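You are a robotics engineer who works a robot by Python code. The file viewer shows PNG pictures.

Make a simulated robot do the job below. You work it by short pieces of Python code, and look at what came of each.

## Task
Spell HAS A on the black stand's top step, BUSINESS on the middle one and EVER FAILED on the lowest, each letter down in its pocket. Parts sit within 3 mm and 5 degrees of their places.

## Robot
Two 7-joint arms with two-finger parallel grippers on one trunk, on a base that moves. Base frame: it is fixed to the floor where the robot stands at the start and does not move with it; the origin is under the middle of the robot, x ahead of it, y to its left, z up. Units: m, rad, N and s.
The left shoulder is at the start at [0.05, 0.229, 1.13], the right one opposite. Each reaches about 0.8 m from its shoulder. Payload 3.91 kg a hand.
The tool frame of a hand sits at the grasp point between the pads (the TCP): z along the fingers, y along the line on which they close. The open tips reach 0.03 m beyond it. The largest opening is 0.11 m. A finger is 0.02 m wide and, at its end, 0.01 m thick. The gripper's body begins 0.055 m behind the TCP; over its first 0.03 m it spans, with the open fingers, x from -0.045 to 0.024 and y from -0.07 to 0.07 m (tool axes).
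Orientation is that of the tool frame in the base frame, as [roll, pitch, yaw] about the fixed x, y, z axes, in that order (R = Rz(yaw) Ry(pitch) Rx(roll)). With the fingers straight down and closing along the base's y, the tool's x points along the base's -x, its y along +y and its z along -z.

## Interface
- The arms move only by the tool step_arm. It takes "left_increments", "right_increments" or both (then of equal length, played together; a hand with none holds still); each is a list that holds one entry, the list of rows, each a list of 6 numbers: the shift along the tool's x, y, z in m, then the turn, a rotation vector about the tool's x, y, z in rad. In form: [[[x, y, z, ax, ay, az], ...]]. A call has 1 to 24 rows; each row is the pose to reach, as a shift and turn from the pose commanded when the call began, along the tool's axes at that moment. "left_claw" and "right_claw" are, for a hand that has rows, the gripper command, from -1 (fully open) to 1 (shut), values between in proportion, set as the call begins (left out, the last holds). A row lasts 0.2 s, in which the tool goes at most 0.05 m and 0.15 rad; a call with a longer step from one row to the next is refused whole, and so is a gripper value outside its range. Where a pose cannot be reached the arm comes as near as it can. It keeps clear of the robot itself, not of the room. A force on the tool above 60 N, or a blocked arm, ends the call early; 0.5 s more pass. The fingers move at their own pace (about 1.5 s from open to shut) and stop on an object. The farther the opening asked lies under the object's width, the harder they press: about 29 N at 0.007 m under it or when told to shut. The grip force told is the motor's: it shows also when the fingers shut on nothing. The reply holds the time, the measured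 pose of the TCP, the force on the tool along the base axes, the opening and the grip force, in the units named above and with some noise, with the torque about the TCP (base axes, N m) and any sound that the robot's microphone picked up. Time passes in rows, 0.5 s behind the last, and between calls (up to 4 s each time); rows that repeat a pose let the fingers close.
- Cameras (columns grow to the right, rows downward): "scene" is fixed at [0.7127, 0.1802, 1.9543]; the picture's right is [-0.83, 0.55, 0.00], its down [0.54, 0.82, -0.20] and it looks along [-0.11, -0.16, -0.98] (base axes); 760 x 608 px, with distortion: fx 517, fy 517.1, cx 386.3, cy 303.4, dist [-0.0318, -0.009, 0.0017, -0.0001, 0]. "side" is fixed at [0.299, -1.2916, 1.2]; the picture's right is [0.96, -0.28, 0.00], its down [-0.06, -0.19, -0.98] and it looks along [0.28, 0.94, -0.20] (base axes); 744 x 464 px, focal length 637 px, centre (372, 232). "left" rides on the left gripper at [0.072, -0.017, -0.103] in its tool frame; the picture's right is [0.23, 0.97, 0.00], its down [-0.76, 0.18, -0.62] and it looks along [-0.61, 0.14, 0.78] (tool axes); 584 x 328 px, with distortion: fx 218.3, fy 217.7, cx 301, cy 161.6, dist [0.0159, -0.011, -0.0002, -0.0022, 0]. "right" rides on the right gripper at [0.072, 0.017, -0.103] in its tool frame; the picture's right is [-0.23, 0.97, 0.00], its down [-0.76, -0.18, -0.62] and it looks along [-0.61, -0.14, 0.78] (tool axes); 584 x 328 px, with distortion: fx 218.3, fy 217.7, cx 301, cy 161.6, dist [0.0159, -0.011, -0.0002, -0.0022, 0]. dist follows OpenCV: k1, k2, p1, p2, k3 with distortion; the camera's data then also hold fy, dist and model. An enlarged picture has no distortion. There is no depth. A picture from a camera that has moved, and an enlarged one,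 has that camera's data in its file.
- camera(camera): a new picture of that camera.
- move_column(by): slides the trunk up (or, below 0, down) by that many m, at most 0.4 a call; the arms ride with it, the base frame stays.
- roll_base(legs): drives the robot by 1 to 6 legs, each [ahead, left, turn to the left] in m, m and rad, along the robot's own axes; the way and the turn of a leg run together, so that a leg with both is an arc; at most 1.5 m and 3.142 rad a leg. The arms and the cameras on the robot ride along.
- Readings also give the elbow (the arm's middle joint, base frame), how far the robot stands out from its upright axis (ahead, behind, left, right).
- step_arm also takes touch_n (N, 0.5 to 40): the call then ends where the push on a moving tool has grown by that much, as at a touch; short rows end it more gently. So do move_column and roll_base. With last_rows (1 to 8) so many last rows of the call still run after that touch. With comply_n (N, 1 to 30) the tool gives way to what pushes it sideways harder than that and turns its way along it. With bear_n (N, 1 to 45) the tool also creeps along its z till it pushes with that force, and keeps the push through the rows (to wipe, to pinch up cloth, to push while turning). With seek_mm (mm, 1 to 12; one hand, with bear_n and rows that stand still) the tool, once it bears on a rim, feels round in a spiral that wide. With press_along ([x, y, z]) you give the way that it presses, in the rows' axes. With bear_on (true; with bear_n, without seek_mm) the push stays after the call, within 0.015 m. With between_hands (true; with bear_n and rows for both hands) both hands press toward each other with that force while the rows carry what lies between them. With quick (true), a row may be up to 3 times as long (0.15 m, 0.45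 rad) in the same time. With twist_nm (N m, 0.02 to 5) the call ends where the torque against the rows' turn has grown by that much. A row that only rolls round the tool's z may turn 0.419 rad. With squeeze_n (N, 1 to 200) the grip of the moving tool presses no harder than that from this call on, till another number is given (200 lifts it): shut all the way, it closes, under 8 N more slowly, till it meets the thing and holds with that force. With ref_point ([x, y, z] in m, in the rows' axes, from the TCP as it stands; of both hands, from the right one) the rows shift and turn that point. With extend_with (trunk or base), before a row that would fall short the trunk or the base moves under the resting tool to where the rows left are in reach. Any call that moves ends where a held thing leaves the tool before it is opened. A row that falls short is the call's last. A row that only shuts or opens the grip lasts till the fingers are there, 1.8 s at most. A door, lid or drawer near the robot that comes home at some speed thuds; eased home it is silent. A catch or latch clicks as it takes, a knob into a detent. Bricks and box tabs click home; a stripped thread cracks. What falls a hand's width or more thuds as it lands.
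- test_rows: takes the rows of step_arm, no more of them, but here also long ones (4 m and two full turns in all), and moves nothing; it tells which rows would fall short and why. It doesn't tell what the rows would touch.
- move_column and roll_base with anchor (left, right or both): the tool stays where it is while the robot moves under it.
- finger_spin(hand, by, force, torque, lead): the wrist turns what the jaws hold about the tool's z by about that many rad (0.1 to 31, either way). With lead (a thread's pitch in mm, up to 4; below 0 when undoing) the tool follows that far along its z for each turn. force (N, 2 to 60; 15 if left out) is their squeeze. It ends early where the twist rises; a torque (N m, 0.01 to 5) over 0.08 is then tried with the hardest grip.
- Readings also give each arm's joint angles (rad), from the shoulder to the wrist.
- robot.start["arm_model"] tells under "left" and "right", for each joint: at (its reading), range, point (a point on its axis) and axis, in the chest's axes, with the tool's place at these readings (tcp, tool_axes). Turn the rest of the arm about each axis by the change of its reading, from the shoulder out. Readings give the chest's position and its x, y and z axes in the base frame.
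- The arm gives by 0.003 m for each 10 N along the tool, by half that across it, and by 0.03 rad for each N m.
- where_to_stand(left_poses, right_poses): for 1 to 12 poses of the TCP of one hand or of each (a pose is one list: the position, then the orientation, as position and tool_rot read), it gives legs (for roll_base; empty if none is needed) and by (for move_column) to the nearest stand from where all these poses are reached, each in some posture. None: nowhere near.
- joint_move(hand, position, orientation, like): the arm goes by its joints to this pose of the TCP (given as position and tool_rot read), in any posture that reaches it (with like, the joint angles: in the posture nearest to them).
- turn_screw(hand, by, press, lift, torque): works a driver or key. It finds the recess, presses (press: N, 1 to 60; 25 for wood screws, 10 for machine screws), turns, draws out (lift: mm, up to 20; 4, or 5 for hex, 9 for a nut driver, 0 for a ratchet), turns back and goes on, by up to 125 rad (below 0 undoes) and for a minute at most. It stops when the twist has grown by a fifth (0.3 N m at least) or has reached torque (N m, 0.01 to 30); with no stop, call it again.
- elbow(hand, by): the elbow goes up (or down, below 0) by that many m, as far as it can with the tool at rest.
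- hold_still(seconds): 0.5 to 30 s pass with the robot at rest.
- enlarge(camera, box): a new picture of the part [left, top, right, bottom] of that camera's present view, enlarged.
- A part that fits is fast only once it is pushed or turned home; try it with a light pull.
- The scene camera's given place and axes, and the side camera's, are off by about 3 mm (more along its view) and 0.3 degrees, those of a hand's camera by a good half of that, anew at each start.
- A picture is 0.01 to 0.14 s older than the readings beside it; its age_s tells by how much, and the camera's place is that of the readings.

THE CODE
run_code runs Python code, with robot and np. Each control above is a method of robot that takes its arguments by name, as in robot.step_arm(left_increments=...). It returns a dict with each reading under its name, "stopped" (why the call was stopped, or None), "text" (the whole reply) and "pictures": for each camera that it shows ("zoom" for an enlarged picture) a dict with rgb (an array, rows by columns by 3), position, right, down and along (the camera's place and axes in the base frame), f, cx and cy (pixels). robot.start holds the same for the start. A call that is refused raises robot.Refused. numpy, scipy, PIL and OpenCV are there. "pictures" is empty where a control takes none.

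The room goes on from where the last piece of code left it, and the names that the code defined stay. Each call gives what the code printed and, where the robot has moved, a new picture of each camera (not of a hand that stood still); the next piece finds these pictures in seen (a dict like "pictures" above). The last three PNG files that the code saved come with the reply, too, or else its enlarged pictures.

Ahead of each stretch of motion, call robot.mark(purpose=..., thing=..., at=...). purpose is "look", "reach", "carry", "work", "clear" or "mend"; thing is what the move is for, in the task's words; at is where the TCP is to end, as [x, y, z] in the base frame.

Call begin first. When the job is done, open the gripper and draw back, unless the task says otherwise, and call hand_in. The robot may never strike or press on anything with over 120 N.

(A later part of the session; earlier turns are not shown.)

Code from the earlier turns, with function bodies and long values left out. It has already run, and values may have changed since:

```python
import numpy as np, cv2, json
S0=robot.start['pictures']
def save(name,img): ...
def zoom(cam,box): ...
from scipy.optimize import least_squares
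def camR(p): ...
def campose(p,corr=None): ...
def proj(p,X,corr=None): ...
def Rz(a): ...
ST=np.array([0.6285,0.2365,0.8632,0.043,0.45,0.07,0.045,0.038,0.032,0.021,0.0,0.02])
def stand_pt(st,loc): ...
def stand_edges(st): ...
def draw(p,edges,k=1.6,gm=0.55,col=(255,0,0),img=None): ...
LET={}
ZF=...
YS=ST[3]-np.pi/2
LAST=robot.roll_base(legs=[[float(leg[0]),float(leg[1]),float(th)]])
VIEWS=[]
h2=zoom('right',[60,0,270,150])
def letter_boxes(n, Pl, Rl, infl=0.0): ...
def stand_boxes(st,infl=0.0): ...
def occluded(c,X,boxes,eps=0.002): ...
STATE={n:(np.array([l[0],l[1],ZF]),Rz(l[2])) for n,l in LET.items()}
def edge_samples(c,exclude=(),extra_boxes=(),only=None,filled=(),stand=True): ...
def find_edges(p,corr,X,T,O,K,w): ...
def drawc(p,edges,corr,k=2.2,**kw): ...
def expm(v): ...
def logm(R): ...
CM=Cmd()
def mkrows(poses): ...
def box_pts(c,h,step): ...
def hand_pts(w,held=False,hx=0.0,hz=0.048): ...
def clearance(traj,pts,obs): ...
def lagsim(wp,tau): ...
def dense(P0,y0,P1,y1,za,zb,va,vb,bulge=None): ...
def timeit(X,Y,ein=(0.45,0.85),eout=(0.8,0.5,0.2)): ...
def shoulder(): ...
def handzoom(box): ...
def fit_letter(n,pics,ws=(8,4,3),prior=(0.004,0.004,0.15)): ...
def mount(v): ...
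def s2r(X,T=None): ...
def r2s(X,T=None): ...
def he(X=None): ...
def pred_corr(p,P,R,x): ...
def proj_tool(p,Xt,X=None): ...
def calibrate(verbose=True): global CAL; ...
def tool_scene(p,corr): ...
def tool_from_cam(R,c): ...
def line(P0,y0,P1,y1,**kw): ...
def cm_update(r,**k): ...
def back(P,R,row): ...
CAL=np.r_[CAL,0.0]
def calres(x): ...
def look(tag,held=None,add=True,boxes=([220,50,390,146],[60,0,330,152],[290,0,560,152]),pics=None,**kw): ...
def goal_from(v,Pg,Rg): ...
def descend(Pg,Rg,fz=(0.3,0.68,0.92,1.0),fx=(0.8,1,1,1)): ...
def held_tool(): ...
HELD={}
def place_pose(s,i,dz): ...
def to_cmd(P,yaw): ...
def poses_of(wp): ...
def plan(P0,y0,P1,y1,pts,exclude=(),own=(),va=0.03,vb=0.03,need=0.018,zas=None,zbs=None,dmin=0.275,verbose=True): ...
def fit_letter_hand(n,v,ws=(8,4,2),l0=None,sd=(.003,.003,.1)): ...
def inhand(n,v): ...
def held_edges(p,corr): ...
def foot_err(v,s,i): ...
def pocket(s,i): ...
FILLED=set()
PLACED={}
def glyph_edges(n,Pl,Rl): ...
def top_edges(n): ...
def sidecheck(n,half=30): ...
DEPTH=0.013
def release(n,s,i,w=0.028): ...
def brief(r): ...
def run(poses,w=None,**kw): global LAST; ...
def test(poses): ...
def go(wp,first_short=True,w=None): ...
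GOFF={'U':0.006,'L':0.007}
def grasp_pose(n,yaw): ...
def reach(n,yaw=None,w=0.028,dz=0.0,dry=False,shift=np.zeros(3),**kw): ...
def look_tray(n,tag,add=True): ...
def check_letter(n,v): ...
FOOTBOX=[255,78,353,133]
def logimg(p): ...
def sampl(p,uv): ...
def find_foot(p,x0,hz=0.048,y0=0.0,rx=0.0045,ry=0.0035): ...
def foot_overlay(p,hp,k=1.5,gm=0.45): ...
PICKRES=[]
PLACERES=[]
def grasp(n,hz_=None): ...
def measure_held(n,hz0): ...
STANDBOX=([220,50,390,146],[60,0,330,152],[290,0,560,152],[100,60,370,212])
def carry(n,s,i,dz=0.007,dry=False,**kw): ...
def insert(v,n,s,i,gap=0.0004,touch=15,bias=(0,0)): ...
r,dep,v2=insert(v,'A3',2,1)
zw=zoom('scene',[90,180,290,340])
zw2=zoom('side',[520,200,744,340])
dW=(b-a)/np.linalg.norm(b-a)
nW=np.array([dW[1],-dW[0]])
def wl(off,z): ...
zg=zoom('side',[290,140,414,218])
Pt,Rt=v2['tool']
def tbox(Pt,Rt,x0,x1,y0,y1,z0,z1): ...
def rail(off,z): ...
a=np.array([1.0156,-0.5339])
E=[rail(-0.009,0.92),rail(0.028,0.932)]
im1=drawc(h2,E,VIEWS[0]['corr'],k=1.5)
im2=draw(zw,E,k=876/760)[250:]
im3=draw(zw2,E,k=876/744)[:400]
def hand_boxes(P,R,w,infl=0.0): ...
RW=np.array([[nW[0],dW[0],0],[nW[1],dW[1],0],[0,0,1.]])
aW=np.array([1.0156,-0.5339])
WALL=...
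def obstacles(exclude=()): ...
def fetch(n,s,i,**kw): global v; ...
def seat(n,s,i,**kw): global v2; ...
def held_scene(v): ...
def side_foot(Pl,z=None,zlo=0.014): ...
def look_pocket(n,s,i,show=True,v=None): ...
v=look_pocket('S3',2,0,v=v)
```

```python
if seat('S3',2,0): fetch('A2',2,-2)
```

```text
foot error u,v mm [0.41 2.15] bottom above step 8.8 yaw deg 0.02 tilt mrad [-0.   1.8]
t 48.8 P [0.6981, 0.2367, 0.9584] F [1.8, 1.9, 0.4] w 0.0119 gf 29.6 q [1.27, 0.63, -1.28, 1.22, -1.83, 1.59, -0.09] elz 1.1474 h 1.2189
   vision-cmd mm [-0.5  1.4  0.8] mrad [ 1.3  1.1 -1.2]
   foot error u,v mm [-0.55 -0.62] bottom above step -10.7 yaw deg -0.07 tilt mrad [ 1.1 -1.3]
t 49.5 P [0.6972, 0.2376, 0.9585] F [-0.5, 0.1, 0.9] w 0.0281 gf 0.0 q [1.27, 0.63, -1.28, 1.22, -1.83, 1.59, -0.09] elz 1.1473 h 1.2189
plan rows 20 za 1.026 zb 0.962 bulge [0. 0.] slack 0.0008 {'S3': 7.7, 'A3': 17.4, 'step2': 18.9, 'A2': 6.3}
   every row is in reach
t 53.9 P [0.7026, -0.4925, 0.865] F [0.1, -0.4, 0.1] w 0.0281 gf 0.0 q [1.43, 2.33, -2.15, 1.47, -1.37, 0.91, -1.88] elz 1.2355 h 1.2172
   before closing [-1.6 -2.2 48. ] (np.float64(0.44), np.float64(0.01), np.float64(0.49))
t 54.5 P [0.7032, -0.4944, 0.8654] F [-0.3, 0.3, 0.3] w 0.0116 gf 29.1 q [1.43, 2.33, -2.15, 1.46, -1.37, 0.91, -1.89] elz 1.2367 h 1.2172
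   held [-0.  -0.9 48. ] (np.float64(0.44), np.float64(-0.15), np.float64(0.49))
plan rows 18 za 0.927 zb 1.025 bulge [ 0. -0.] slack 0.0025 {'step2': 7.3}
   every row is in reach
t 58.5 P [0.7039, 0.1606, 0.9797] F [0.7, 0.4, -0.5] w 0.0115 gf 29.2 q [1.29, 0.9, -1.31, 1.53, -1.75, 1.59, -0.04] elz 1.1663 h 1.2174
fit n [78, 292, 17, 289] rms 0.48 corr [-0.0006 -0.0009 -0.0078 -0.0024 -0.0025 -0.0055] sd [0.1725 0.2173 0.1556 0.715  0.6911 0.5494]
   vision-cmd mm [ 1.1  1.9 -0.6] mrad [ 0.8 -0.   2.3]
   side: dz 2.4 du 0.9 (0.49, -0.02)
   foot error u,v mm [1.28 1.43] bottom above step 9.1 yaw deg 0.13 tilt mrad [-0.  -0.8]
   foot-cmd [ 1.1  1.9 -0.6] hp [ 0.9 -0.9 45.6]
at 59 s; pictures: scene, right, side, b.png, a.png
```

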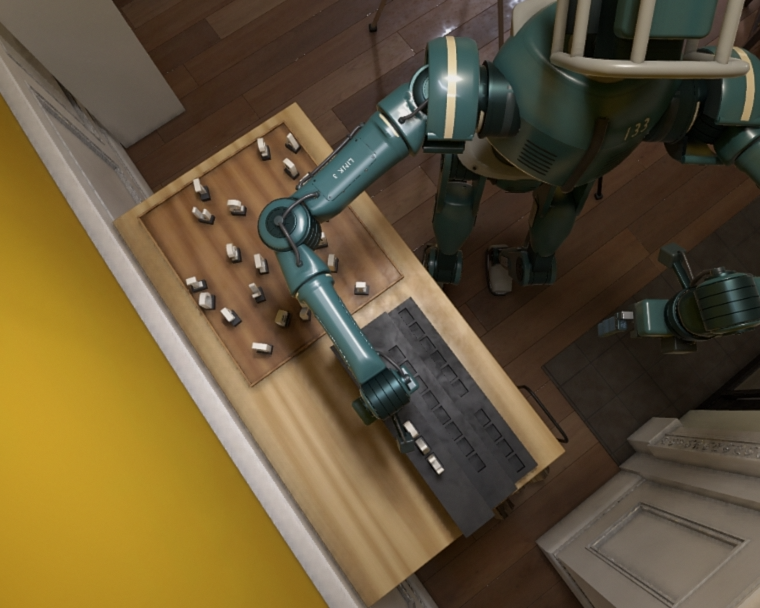

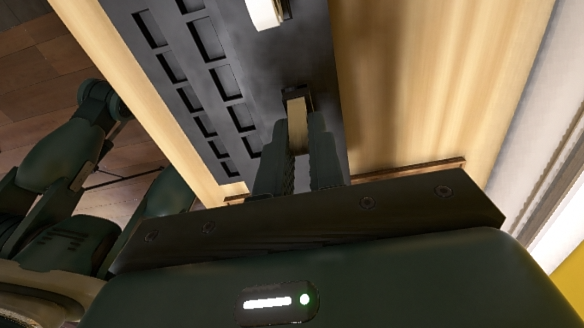

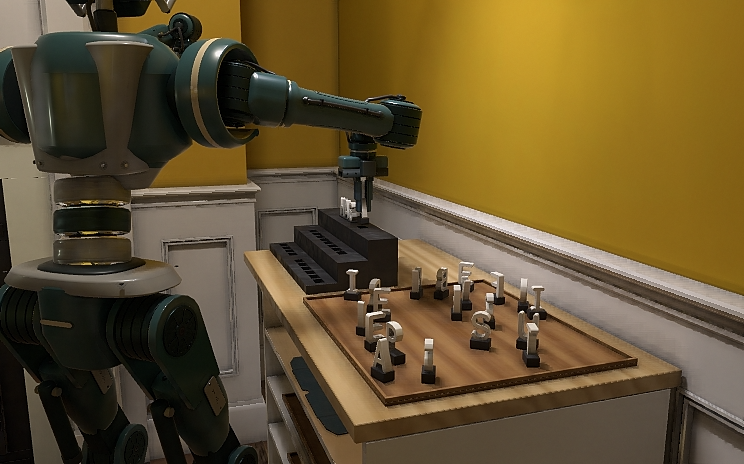

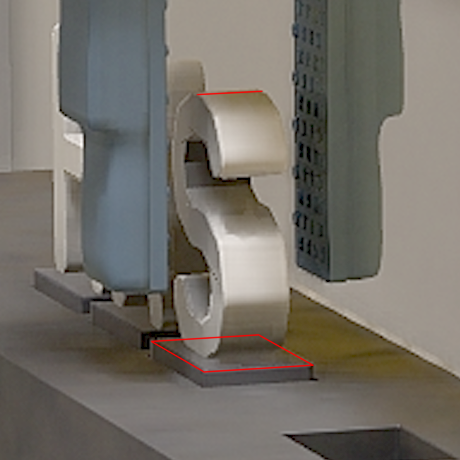

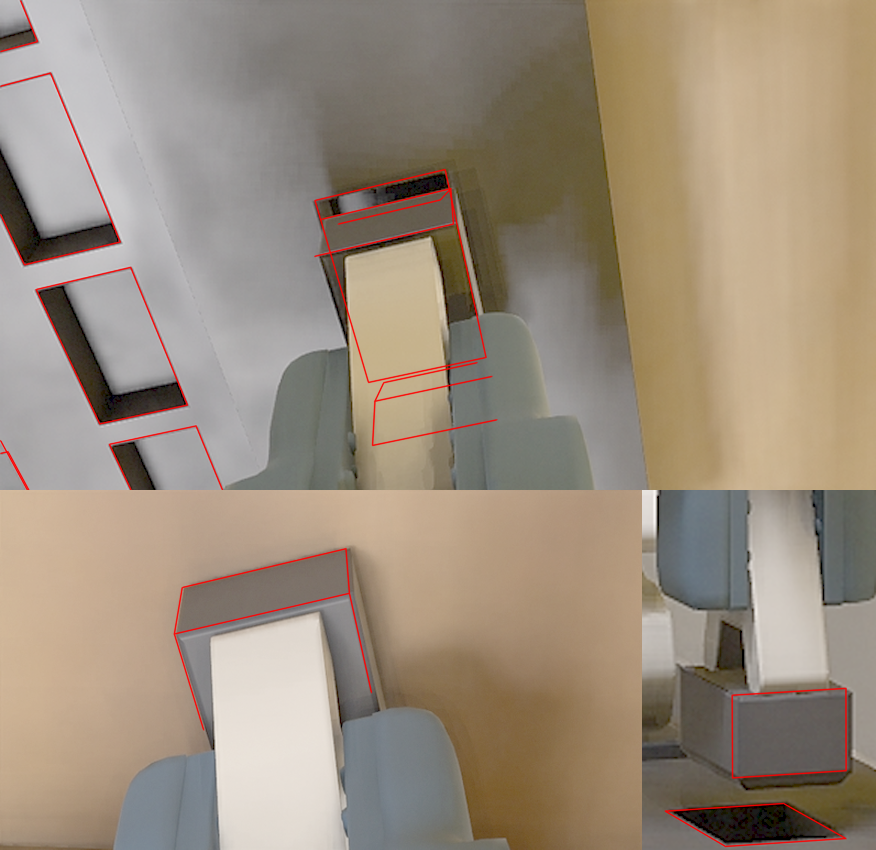

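```python
YHELD=-0.00035
def measure_held(n,hz0):
    p=handzoom(FOOTBOX); hp,q=find_foot(p,-GOFF.get(n,0),hz0,y0=YHELD,ry=0.002); print('   held',np.round(hp*1e3,1),q)
    HELD['img']=foot_overlay(p,hp,k=1.1); HELD['pic']=p
    if q[0]<0.12 or q[0]-q[1]<0.15 or q[2]<0.1: save('a.png',HELD['img']); print('!! foot not found'); return False
    hp[1]=YHELD; Rh,th=he(); HELD.update(n=n,pc=Rh@(hp-th),Rc=Rh@np.diag([-1.,1,-1])); return True
_grasp=grasp
def grasp(n): return _grasp(n,hz_=float(r2s(CM.P)[2]-ZF-(0.0005+0.004*max(0,-CM.P[1]))))
def seat(n,s,i,**kw):
    global v2
    r,dep,v2=insert(v,n,s,i,**{'gap':-0.0004,**kw})
    if r['bad'] or dep<0.0105: print('!! not seated',dep); return False
    release(n,s,i); save('b.png',sidecheck(n)); return True
hp,hR=held_tool(); hp[1]=YHELD; Rh,th=he(); HELD['pc']=Rh@(hp-th)
if seat('A2',2,-2): fetch('B',1,3.5)
```

```text
foot error u,v mm [1.83 1.43] bottom above step 9.1 yaw deg 0.13 tilt mrad [-0.  -0.8]
t 59.9 P [0.7012, 0.159, 0.958] F [1.3, 1.5, 2.9] w 0.0115 gf 29.1 q [1.25, 0.9, -1.33, 1.54, -1.77, 1.55, -0.03] elz 1.1563 h 1.2175
   vision-cmd mm [0.6 1.4 0.6] mrad [0.1 0.6 2.4]
   foot error u,v mm [-0.49 -0.46] bottom above step -12.2 yaw deg 0.14 tilt mrad [ 0.6 -0.1]
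t 60.6 P [0.7004, 0.1587, 0.9576] F [0.4, 0.3, -1.0] w 0.0276 gf 0.0 q [1.25, 0.89, -1.33, 1.53, -1.77, 1.55, -0.04] elz 1.1588 h 1.2174
plan rows 12 za 1.024 zb 1.008 bulge [0. 0.] slack 0.0 {'A2': 6.7, 'step2': 17.8, 'B': 5.5, 'N': 12.3}
   every row is in reach
t 63.4 P [0.7969, -0.1078, 0.8663] F [-0.5, -0.9, -0.1] w 0.0276 gf 0.0 q [0.92, 1.53, -1.42, 1.62, -1.62, 1.07, 0.33] elz 1.199 h 1.2174
   before closing [-0.5 -0.4 47.1] (np.float64(0.64), np.float64(-0.31), np.float64(0.44))
t 64.1 P [0.7968, -0.1078, 0.8662] F [-0.7, 0.5, -0.2] w 0.0121 gf 29.2 q [0.92, 1.53, -1.42, 1.62, -1.62, 1.07, 0.34] elz 1.199 h 1.2174
   held [-1.1 -0.4 47.1] (np.float64(0.66), np.float64(-0.07), np.float64(0.55))
plan rows 18 za 1.048 zb 1.04 bulge [0. 0.] slack 0.001 {'step2': 19.1, 'A2': 19.5, 'S3': 19.0, 'step1': 7.3}
   every row is in reach
t 68.1 P [0.6216, 0.3711, 0.9346] F [0.6, 0.1, -0.1] w 0.0121 gf 29.1 q [1.37, 0.03, -1.38, 0.46, -1.83, 1.47, -0.23] elz 1.1603 h 1.2174
fit n [71, 139, 19, 114] rms 0.34 corr [-0.0067 -0.0009 -0.0081 -0.0006 -0.0187 -0.0163] sd [0.7257 0.2977 0.1876 1.2698 2.5627 1.709 ]
   vision-cmd mm [-3.8  1.6  1.3] mrad [ -7.6 -22.6   4.7]
   side: dz 0.5 du 1.7 (0.54, -0.09)
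   foot error u,v mm [-2.87 -0.17] bottom above step 9.1 yaw deg 0.27 tilt mrad [-22.6   7.5]
   foot-cmd [-2.4  1.1  1.3] hp [-0.9 -0.3 46.6]
at 68 s; pictures: scene, right, side, b.png, a.png
```

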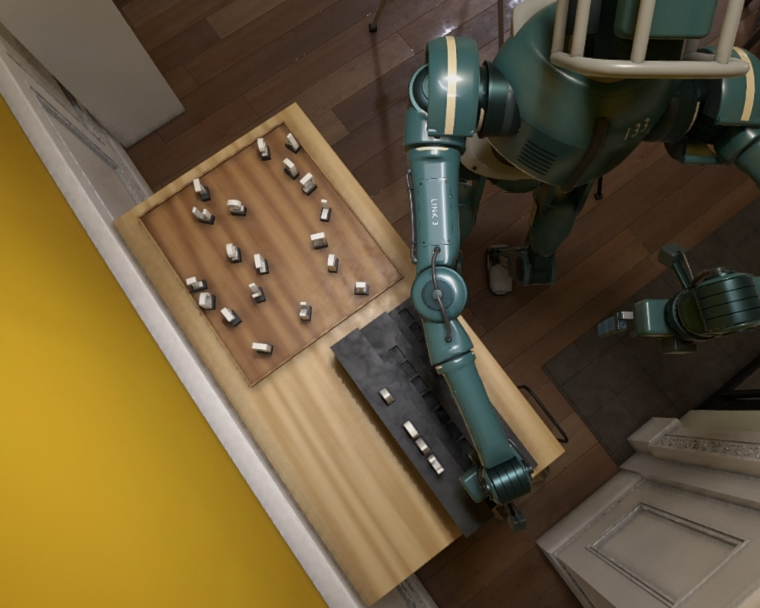

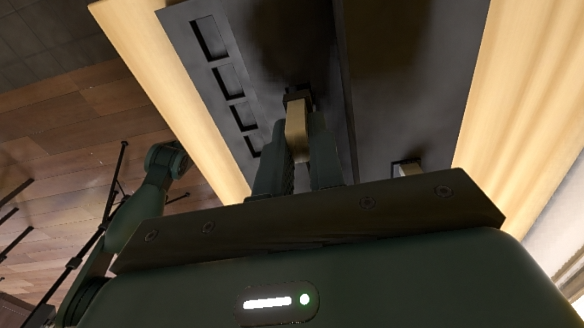

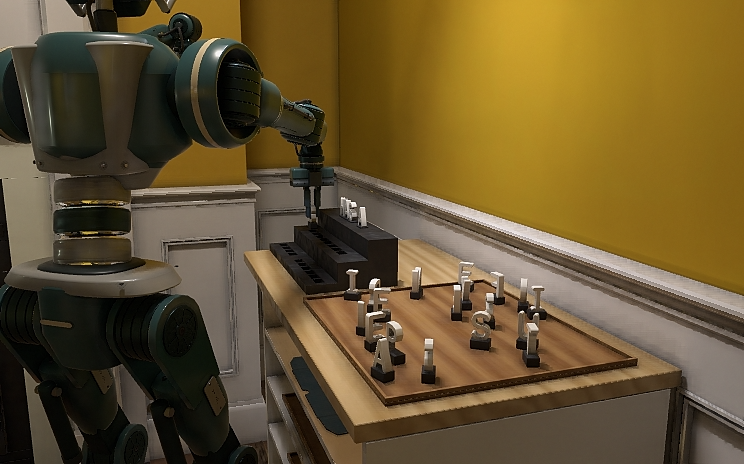

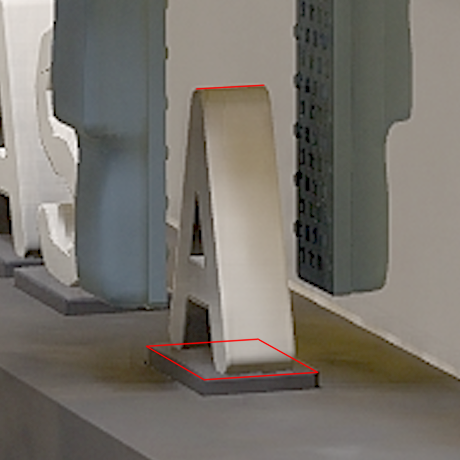

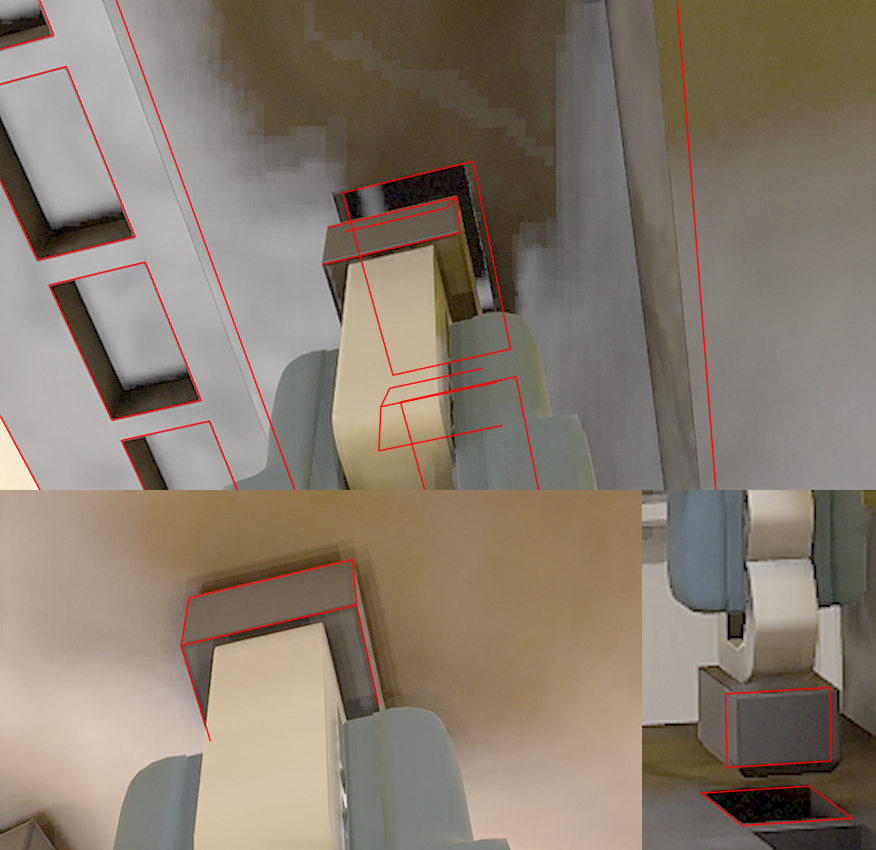

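```python
ST[8]=0.0335; ST[9]=0.0214; ST[10]=-0.0003
def find_abs(p,corr,X,T,O,w,thr=0.05):
    R,c=campose(p,corr); ok=((X-c)@R[2])>0.03
    q=proj(p,X,corr); t=proj(p,X+T*1e-4,corr)-q; t/=np.linalg.norm(t,axis=1)[:,None]; n=np.c_[t[:,1],-t[:,0]]
    Hh,Ww=p['rgb'].shape[:2]; m=w+6; ok&=(q[:,0]>m)&(q[:,0]<Ww-m)&(q[:,1]>m)&(q[:,1]<Hh-m); idx=np.where(ok)[0]
    if not len(idx): return idx,np.zeros((0,2)),np.zeros((0,2))
    ts=np.arange(-w,w+.01,0.25)
    C=sum(sampl(p,q[idx,None]+ts[None,:,None]*n[idx,None]+e*t[idx,None]) for e in(-4,-2,0,2,4))/5
    gr=np.linalg.norm(np.gradient(C,axis=1),axis=-1)*4; k=gr.argmax(1); good=(k>0)&(k<len(ts)-1)&(gr.max(1)>thr)
    I=idx[good]; return I,q[I]+ts[k[good]][:,None]*n[I],n[I]
def fit_stand(pics,corr0,held,ws=(9,5,3,2),prior=np.array([.002,.002,.002,.004,.004,.004]),own=None):
    corr=np.array(corr0,float); Rs=Rz(ST[3])
    for w in ws:
        R,c=campose(pics[0],corr); Pt,Rt=tool_from_cam(R,c); eb=hand_boxes(Pt,Rt,LAST['right_width'],0.0015)+letter_boxes(held[0],Pt+Rt@held[1],Rt@held[2]@(Rz(np.pi) if HELD.get('flip',True) and (Rt@held[2])[1,0]>0 else np.eye(3)),0.0012)
        X,T,O,K,G=edge_samples(c,extra_boxes=eb,exclude=(held[0],),only=[],filled=FILLED)
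        bx=eb+stand_boxes(ST,-0.0003)+sum([letter_boxes(m,*STATE[m],0.0015) for m in PLACED],[])
        X2=np.array([stand_pt(ST,[(s-1.5)*ST[5],vv,(s-1)*ST[6]]) for s in(1,2) for vv in np.arange(-0.215,0.216,0.004) if c[0]<stand_pt(ST,[(s-1.5)*ST[5],vv,0])[0]-0.004]).reshape(-1,3)
        X2=X2[~occluded(c,X2,bx)] if len(X2) else X2; T2=np.tile(Rs[:,1],(len(X2),1))
        ob=[]
        for p in pics:
            sc_=max(1,p['f']/600); I,M,N=find_edges(p,corr,X,T,O,K,w*sc_); ob.append((p,X[I],M,N,np.where(K[I]==1,1.0,1.5)))
            if len(X2): I,M,N=find_abs(p,corr,X2,T2,T2,min(w,6)*sc_); ob.append((p,X2[I],M,N,np.full(len(I),0.7)))
        def rs(x): return np.concatenate([((proj(p,Xo,x)-M)*N).sum(1)*W/(0.7*max(1,p['f']/600)) for p,Xo,M,N,W in ob if len(Xo)])
        o=least_squares(lambda x:np.r_[rs(x),(x-corr0)/prior],corr,x_scale=0.001,loss=lambda z:_loss(z,6),f_scale=max(1,w/2)); corr=o.x
    cov=np.linalg.inv(o.jac.T@o.jac)
    print('   fit n',[len(b[1]) for b in ob],'med',np.median(np.abs(o.fun)).round(2),'sd',np.round(np.sqrt(np.diag(cov))*1e3,1))
    return corr,cov
def _loss(z,npri,k=0.12):
    r=np.array([k*np.log1p(z),k/(1+z),-k/(1+z)**2]); r[0,-npri:]=z[-npri:]; r[1,-npri:]=1; r[2,-npri:]=0; return r
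def own_rim(p,corr,s,i,held):
    """offset of the pocket's own rims (+v, +u, -u) from the model, where they can be seen"""
    R,c=campose(p,corr); Pt,Rt=tool_from_cam(R,c); Rs=Rz(ST[3]); K=pocket(s,i); out={}
    bx=hand_boxes(Pt,Rt,LAST['right_width'],0.001)+letter_boxes(held[0],Pt+Rt@held[1],Rz(YS),0.0005)+sum([letter_boxes(m,*STATE[m],0.0008) for m in PLACED],[])
    ds=np.arange(-0.0016,0.00161,0.00005)
    for nm,n,t,h,ext in (('+v',Rs[:,1],Rs[:,0],ST[8]/2,0.0095),('+u',Rs[:,0],Rs[:,1],ST[9]/2,0.0155),('-u',-Rs[:,0],Rs[:,1],ST[9]/2,0.0155)):
        X=K+n*h+np.arange(-ext,ext,0.0004)[:,None]*t; X=X[~occluded(c,X-n*0.0005,bx)&~occluded(c,X+n*0.0005,bx)]
        if len(X)<4: continue
        S=X[None]+ds[:,None,None]*n; f=lambda Y:sampl(p,proj(p,Y.reshape(-1,3),corr).reshape(len(ds),-1,2)).mean(-1)
        e=np.clip(f(S+n*0.00015)-f(S-n*0.00015),-.1,.5).mean(1); k=e.argmax()
        if 0<k<len(ds)-1: out[nm]=(round(float(ds[k]*1e3),2),round(float(e[k]),2),len(X))
    return out
def look_stand(n,tag):
    pics=[handzoom(b) for b in STANDBOX[:3]]; c0=pred_corr(pics[0],CM.P,CM.R,CAL)
    if PLACERES: c0[:3]+=camR(pics[0])@np.mean([x[1] for x in PLACERES[-3:]],0)*0.7
    corr,cov=fit_stand(pics,c0,(n,*held_tool()))
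    v=dict(pics=pics,corr=corr,cov=cov,read=LAST,tag=tag,cmd=(CM.P.copy(),CM.R.copy())); Pt,Rt=v['tool']=tool_scene(pics[0],corr)
    print('   vision-cmd mm',np.round((Pt-r2s(CM.P))*1e3,1),'mrad',np.round(logm(expm(CAL[3:6])@Rt@CM.R.T)*1e3,1)); return v
STANDBOX=([220,50,390,146],[40,0,310,152],[290,0,560,152])
VIEWS.pop(); PLACERES.pop()
v=look_stand('B','B over'); v=look_pocket('B',1,3.5,v=v)
RIMBOX=[250,62,348,117]; pr=handzoom(RIMBOX); print(own_rim(pr,v['corr'],1,3.5,('B',*held_tool())))
save('b.png',drawc(pr,stand_edges(ST),v['corr'],k=1.5,gm=0.4))
```

```text
fit n [77, 15, 141, 0, 25, 22] med 0.48 sd [0.4 0.6 0.3 2.7 1.8 2.1]
   vision-cmd mm [-0.6  0.7  0. ] mrad [-1.3  1.7  0.6]
   side: dz 1.3 du -0.6 (0.54, -0.05)
   foot error u,v mm [-1.12 -0.29] bottom above step 9.2 yaw deg 0.03 tilt mrad [1.7 1.3]
   foot-cmd [-0.7  0.6  0. ] hp [-0.4 -0.3 45.3]
{'+v': (-0.15, 0.4, 48), '+u': (-0.25, 0.39, 54), '-u': (-0.1, 0.5, 6)}
at 68 s; pictures: a.png, b.png
```

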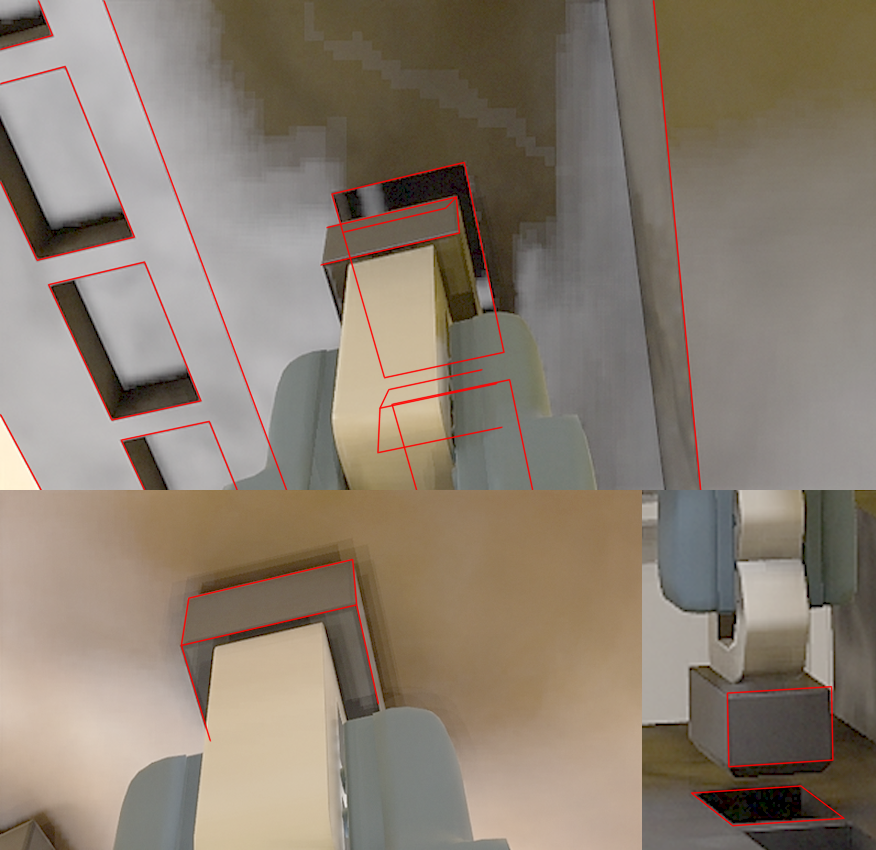

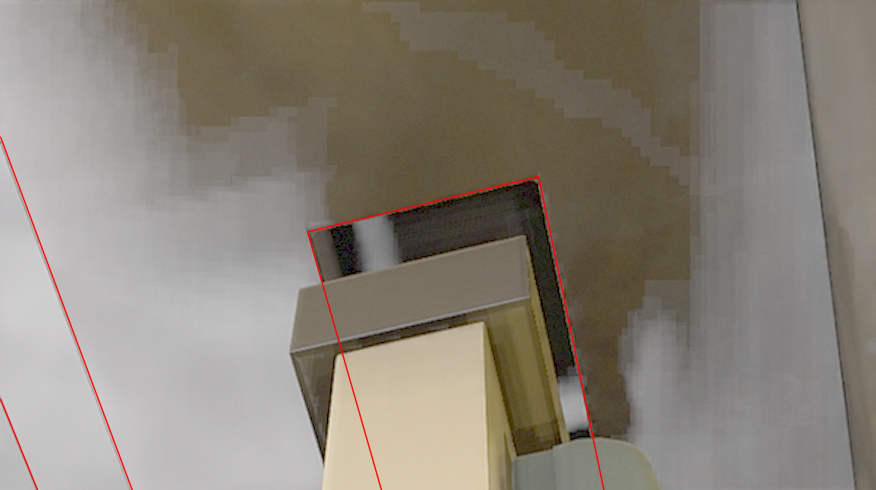

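```python
def rim_bias(v,n,s,i):
    pr=handzoom(RIMBOX); o=own_rim(pr,v['corr'],s,i,(n,*held_tool())); ok=lambda k:k in o and o[k][1]>0.15 and o[k][2]>=5
    us=[sg*(o[k][0]+0.17) for k,sg in(('+u',1),('-u',-1)) if ok(k)]
    b=np.array([np.mean(us) if us else 0,o['+v'][0]+0.17 if ok('+v') else 0])*1e-3; print('   rim',o,'bias',np.round(b*1e3,2)); v['bias']=np.clip(b,-0.001,0.001); v['rim']=pr
def insert(v,n,s,i,gap=-0.0004,touch=15,gain=0.78):
    f,a,Rl=foot_err(v,s,i); Q=expm(CAL[3:6]); bias=v.get('bias',(0,0))
    d=Q@(pocket(s,i)+Rz(ST[3])@[bias[0],bias[1],0]+[0,0,0.002-DEPTH+gap]-f); h=(f-pocket(s,i))[2]-0.002; D=-d[2]
    m=np.linalg.norm(d[:2]); d[:2]*=max(gain,1-0.0005/max(m,1e-6))
    z1=max(0.0,h-0.004); z2=max(z1,h-0.0005); a=a if abs(a)>0.008 else 0
    r=run([(CM.P+[d[0],d[1],-z],Rz(-a)@CM.R) for z in [z1,z2,h+0.0025,h+0.0075,D]],touch_n=touch)
    v2=look_stand(n,'in'); f2,a2,_=foot_err(v2,s,i); dep=0.002-(f2-pocket(s,i))[2]
    if r['stopped']: CM.P=CM.P+[0,0,(f2-f)[2]-d[2]]
    return r,dep,v2
def over(n,s,i):
    v=look_stand(n,'over'); v=look_pocket(n,s,i,v=v); rim_bias(v,n,s,i); return v
def fetch(n,s,i,**kw):
    global v
    r=reach(n,**kw)
    if not r or r['bad']: return False
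    if not grasp(n): return False
    r=carry(n,s,i)
    if not r or r['bad']: return False
    v=over(n,s,i); return True
rim_bias(v,'B',1,3.5)
if seat('B',1,3.5): fetch('U',1,2.5)
```

```text
rim {'+v': (-0.15, 0.39, 48), '+u': (-0.25, 0.39, 54), '-u': (-0.1, 0.5, 6)} bias [-0.08  0.02]
   foot error u,v mm [-1.12 -0.29] bottom above step 9.2 yaw deg 0.03 tilt mrad [1.7 1.3]
t 69.6 P [0.6222, 0.3726, 0.9143] F [0.7, -0.8, 4.3] w 0.0121 gf 29.3 q [1.35, -0.03, -1.38, 0.33, -1.83, 1.42, -0.29] elz 1.152 h 1.2174
   fit n [50, 13, 125, 0, 12, 18] med 0.43 sd [0.3 0.6 0.3 2.8 1.6 2.2]
   vision-cmd mm [-0.4  1.   1.4] mrad [-0.5  1.2 -0.1]
   foot error u,v mm [-0.14  0.31] bottom above step -12.1 yaw deg -0.01 tilt mrad [1.2 0.5]
t 70.6 P [0.6221, 0.3725, 0.9142] F [-0.4, -0.1, -0.4] w 0.028 gf 0.1 q [1.35, -0.02, -1.38, 0.34, -1.83, 1.42, -0.28] elz 1.1535 h 1.2173
plan rows 23 za 1.024 zb 0.977 bulge [0. 0.] slack 0.0003 {'B': 7.1, 'step1': 16.8, 'step2': 5.7, 'A2': 18.3, 'T': 19.2, 'U': 5.8}
   every row is in reach
t 75.7 P [0.8186, -0.4072, 0.8674] F [-0.1, 0.0, 0.3] w 0.028 gf 0.0 q [1.34, 1.92, -2.09, 1.23, -1.19, 0.93, -2.23] elz 1.2301 h 1.2217
   before closing [-6.3 -1.  45.9] (np.float64(0.47), np.float64(-0.0), np.float64(0.68))
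t 76.4 P [0.8186, -0.4074, 0.8674] F [0.3, 0.2, 0.2] w 0.0114 gf 28.5 q [1.34, 1.92, -2.09, 1.23, -1.19, 0.93, -2.23] elz 1.2301 h 1.2217
   held [-6.4 -0.2 45.9] (np.float64(0.49), np.float64(-0.27), np.float64(0.66))
plan rows 22 za 0.957 zb 1.068 bulge [0. 0.] slack 0.0008 {'A2': 18.8, 'B': 7.6, 'step2': 18.9, 'step1': 7.1}
   every row is in reach
t 81.2 P [0.6226, 0.3407, 0.9316] F [0.1, -0.3, -0.8] w 0.0114 gf 28.9 q [1.31, 0.22, -1.35, 0.81, -1.87, 1.51, -0.08] elz 1.1452 h 1.2197
   fit n [68, 15, 135, 0, 20, 22] med 0.43 sd [0.4 0.7 0.3 3.  1.8 2.1]
   vision-cmd mm [-0.5  1.3 -1.8] mrad [-1.3  2.7  3.3]
   side: dz -0.3 du -0.8 (0.66, 0.04)
   foot error u,v mm [-0.82  0.12] bottom above step 5.1 yaw deg 0.19 tilt mrad [2.7 1.3]
   foot-cmd [-0.7  1.2 -1.7] hp [-6.5 -0.3 46.2]
   rim {'+v': (-0.5, 0.43, 9), '+u': (-0.15, 0.5, 34)} bias [ 0.02 -0.33]
at 81 s; pictures: scene, right, side, b.png, a.png
```

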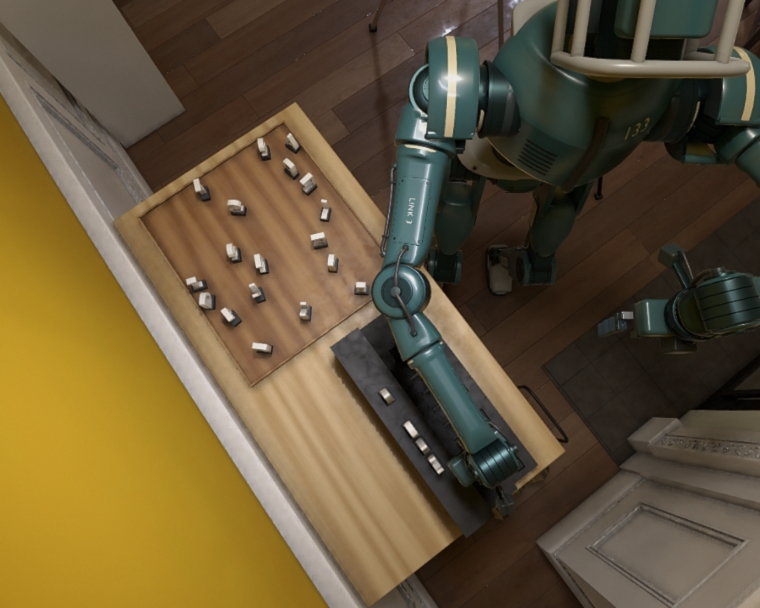

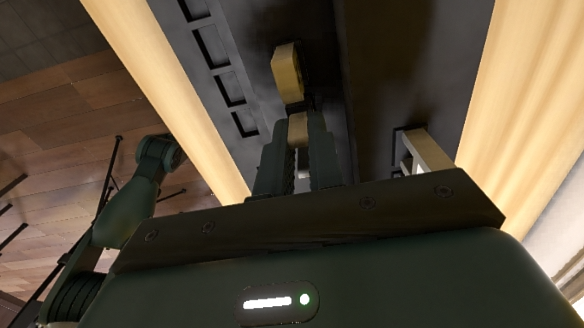

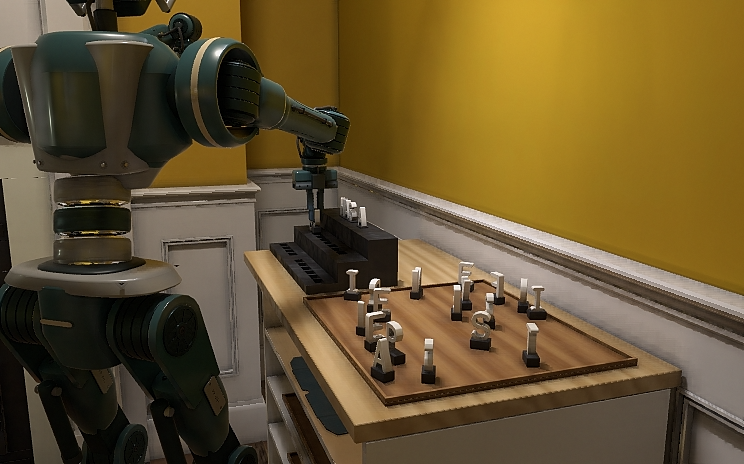

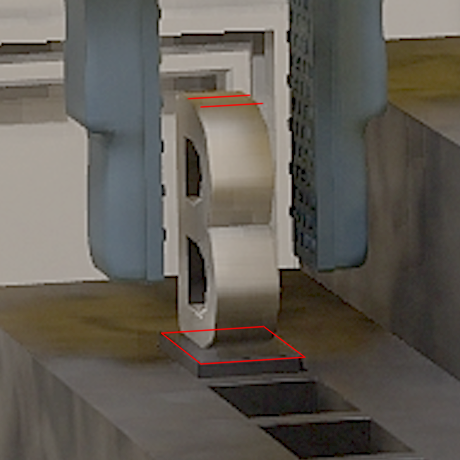

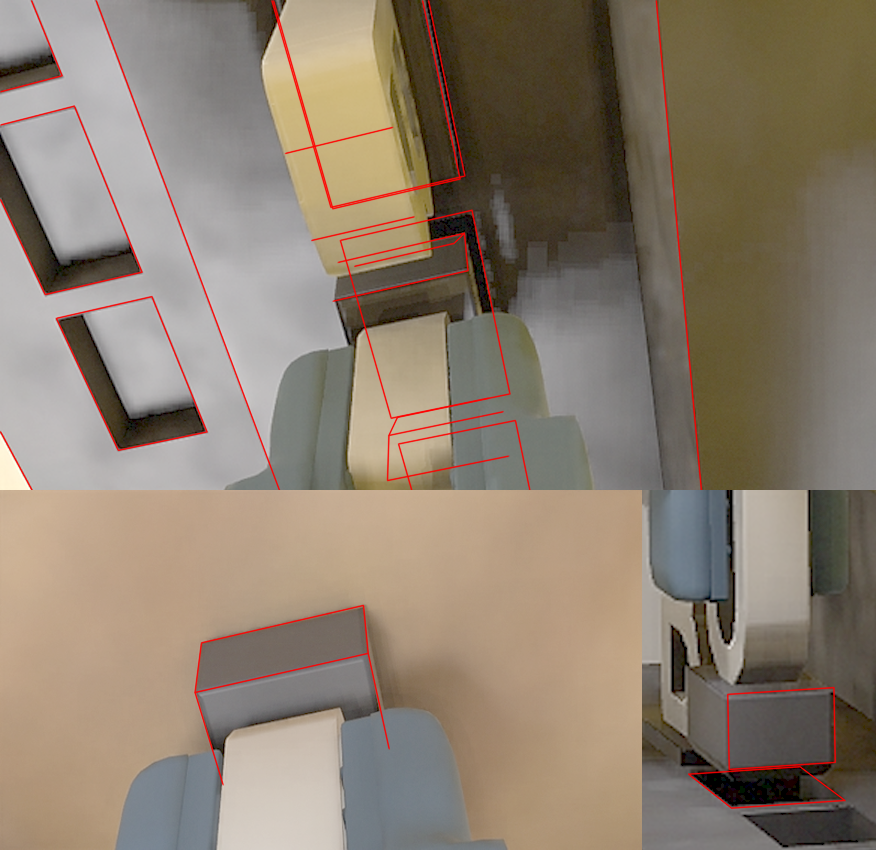

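```python
if seat('U',1,2.5): fetch('S4',1,1.5)
```

```text
foot error u,v mm [-0.82  0.12] bottom above step 5.1 yaw deg 0.19 tilt mrad [2.7 1.3]
t 82.5 P [0.6257, 0.3398, 0.9135] F [0.5, 0.5, 1.0] w 0.0114 gf 28.9 q [1.29, 0.21, -1.36, 0.78, -1.87, 1.48, -0.1] elz 1.1374 h 1.2197
   fit n [51, 13, 133, 0, 14, 19] med 0.48 sd [0.3 0.6 0.3 3.  1.8 2.2]
   vision-cmd mm [0.2 0.9 1. ] mrad [-1.5  2.7  3.5]
   foot error u,v mm [ 0.52 -0.66] bottom above step -10.6 yaw deg 0.2 tilt mrad [2.7 1.5]
t 83.2 P [0.6243, 0.3387, 0.9138] F [-0.1, 0.1, -0.1] w 0.028 gf 0.1 q [1.29, 0.22, -1.36, 0.79, -1.87, 1.48, -0.1] elz 1.1381 h 1.2197
plan rows 20 za 1.012 zb 1.008 bulge [0. 0.] slack 0.0004 {'U': 6.8, 'S3': 19.0, 'H': 10.9, 'B': 10.7, 'step1': 19.5, 'step2': 6.5, 'A2': 18.4, 'S4': 6.2}
   every row is in reach
t 87.5 P [0.8137, -0.2954, 0.8659] F [-0.5, 0.5, -0.3] w 0.028 gf 0.0 q [1.09, 1.84, -1.81, 1.49, -1.35, 0.89, -0.65] elz 1.2407 h 1.2178
   before closing [-2.5 -1.5 46.3] (np.float64(0.3), np.float64(-0.01), np.float64(0.6))
t 88.3 P [0.8136, -0.2956, 0.866] F [-0.2, 0.0, 0.6] w 0.0117 gf 29.0 q [1.09, 1.84, -1.81, 1.5, -1.35, 0.88, -0.65] elz 1.2407 h 1.2178
   held [-1.9 -0.1 46.3] (np.float64(0.32), np.float64(-0.03), np.float64(0.57))
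plan rows 19 za 0.943 zb 1.084 bulge [0. 0.] slack 0.0002 {'E3': 18.2, 'step2': 18.2, 'U': 8.2, 'step1': 7.3}
   every row is in reach
t 92.5 P [0.6264, 0.2974, 0.9314] F [-0.3, 0.5, 0.5] w 0.0116 gf 28.4 q [1.28, 0.4, -1.37, 1.1, -1.84, 1.53, 0.02] elz 1.1393 h 1.2194
   fit n [34, 14, 112, 0, 10, 21] med 0.47 sd [0.4 0.8 0.4 3.2 2.1 2.4]
   vision-cmd mm [ 1.2  1.8 -1.9] mrad [-0.4  3.7  2. ]
   side: dz 0.6 du -0.1 (0.74, -0.06)
   foot error u,v mm [1.58 1.24] bottom above step 6.0 yaw deg 0.11 tilt mrad [3.7 0.4]
   foot-cmd [ 1.   1.8 -1.9] hp [-1.7 -0.3 45.7]
   rim {'+v': (-0.7, 0.37, 10)} bias [ 0.   -0.53]
at 92 s; pictures: scene, right, side, b.png, a.png
```

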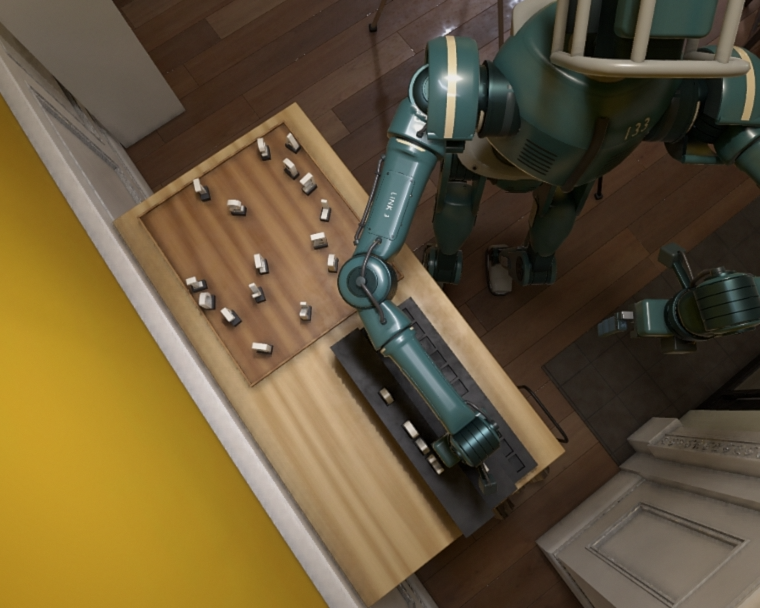

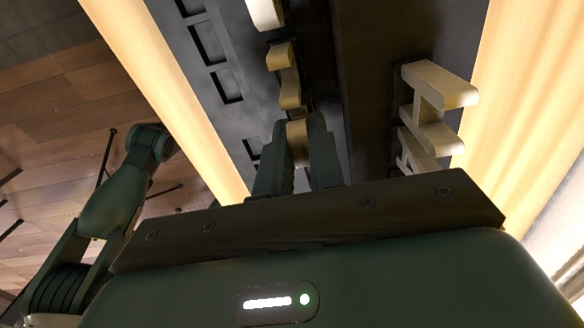

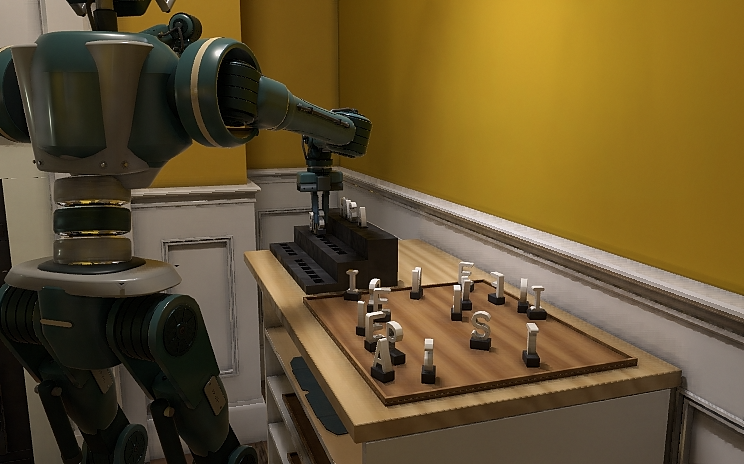

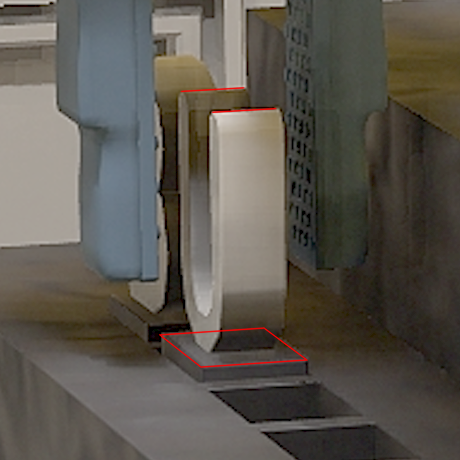

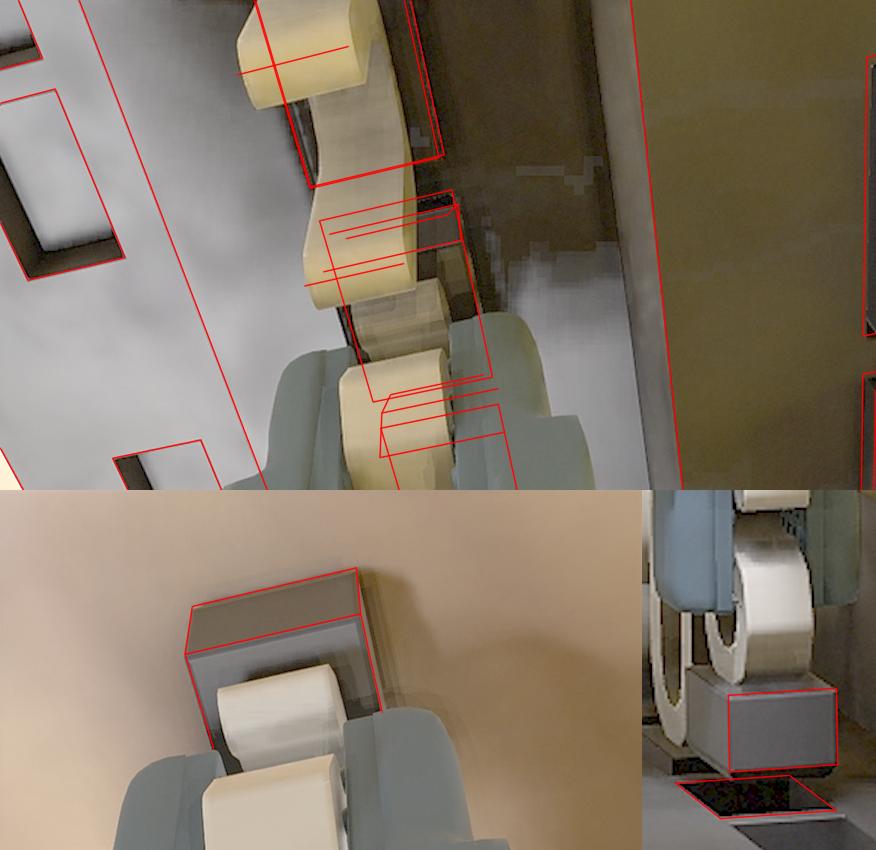

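```python
def insert(v,n,s,i,gap=0.0002,touch=15,gain=0.78):
    f,a,Rl=foot_err(v,s,i); Q=expm(CAL[3:6]); bias=np.array(v.get('bias',(0,0)))*0.6
    extra=0.8*np.clip(0.0009-(v['tool'][0]-r2s(CM.P))[2],0,0.003)
    d=Q@(pocket(s,i)+Rz(ST[3])@[bias[0],bias[1],0]+[0,0,0.002-DEPTH+gap-extra]-f); h=(f-pocket(s,i))[2]-0.002; D=-d[2]
    m=np.linalg.norm(d[:2]); d[:2]*=max(gain,1-0.0005/max(m,1e-6))
    z1=max(0.0,h-0.004); z2=max(z1,h-0.0002); a=a if abs(a)>0.008 else 0
    r=run([(CM.P+[d[0],d[1],-z],Rz(-a)@CM.R) for z in [z1,z2,h+0.0035,h+0.0085,D]],touch_n=touch)
    v2=look_stand(n,'in'); f2,a2,_=foot_err(v2,s,i); dep=0.002-(f2-pocket(s,i))[2]
    if r['stopped']: CM.P=CM.P+[0,0,(f2-f)[2]-d[2]-extra]
    return r,dep,v2
def seat(n,s,i,**kw):
    global v2
    r,dep,v2=insert(v,n,s,i,**kw)
    if r['bad'] or dep<0.0100: print('!! not seated',dep); return False
    release(n,s,i); save('b.png',sidecheck(n)); return True
if seat('S4',1,1.5):
    yI=LET['I2'][2]+np.pi
    for w in (0.028,0.024):
        for off in (0,0.003,-0.003):
            GOFF['I2']=off; Pg,yg=grasp_pose('I2',yI)
            print(w,off,{k:round(float(x)*1e3,1) for k,x in clearance([(Pg+[0,0,dz],yg) for dz in (0,.01,.02,.03)],hand_pts(w),obstacles()).items() if x<0.03})
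    GOFF['I2']=0
    reach('I2',yaw=yI,dry=True)
    print([(n,np.round(e*1e3,1)) for n,P,e in PICKRES])
```

```text
foot error u,v mm [1.58 1.24] bottom above step 6.0 yaw deg 0.11 tilt mrad [3.7 0.4]
t 93.8 P [0.6251, 0.2951, 0.9122] F [-0.9, 0.6, 2.9] w 0.0116 gf 28.7 q [1.25, 0.4, -1.38, 1.1, -1.86, 1.49, 0.02] elz 1.1331 h 1.2195
   fit n [18, 13, 105, 0, 8, 19] med 0.5 sd [0.4 0.7 0.4 3.2 2.1 2.4]
   vision-cmd mm [0.8 1.1 0.5] mrad [-1.   4.2  2.2]
   foot error u,v mm [-0.1  -0.77] bottom above step -12.6 yaw deg 0.12 tilt mrad [4.2 1. ]
t 94.4 P [0.627, 0.2938, 0.9116] F [-0.3, -0.7, -0.6] w 0.0277 gf 0.1 q [1.25, 0.41, -1.38, 1.1, -1.86, 1.49, 0.02] elz 1.1319 h 1.2194
0.028 0 {'I2': 8.0, 'D': 2.1, 'rail': 22.7}
0.028 0.003 {'I2': 8.0, 'D': -0.5, 'rail': 25.6}
0.028 -0.003 {'I2': 8.0, 'D': 5.0, 'rail': 19.9}
0.024 0 {'I2': 6.0, 'D': 2.7, 'rail': 22.7}
0.024 0.003 {'I2': 6.0, 'D': 1.2, 'rail': 25.6}
0.024 -0.003 {'I2': 6.0, 'D': 5.6, 'rail': 19.9}
plan rows 20 za 1.025 zb 0.993 bulge [0. 0.] slack 0.0 {'U': 15.1, 'S4': 7.6, 'H': 10.2, 'A3': 10.2, 'step1': 17.6, 'step2': 6.8, 'I2': 5.5, 'D': 1.6}
   every row is in reach
[('A3', array([-0.9, -1.6, -0. ])), ('S3', array([-0.5,  2.7,  0. ])), ('A2', array([-1.2, -2.1, -0. ])), ('B', array([-0.4, -0.3, -0. ])), ('U', array([-0.2, -0.6, -0. ])), ('S4', array([-2. , -1.8, -0. ]))]
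at 94 s; pictures: scene, right, side, b.png
```

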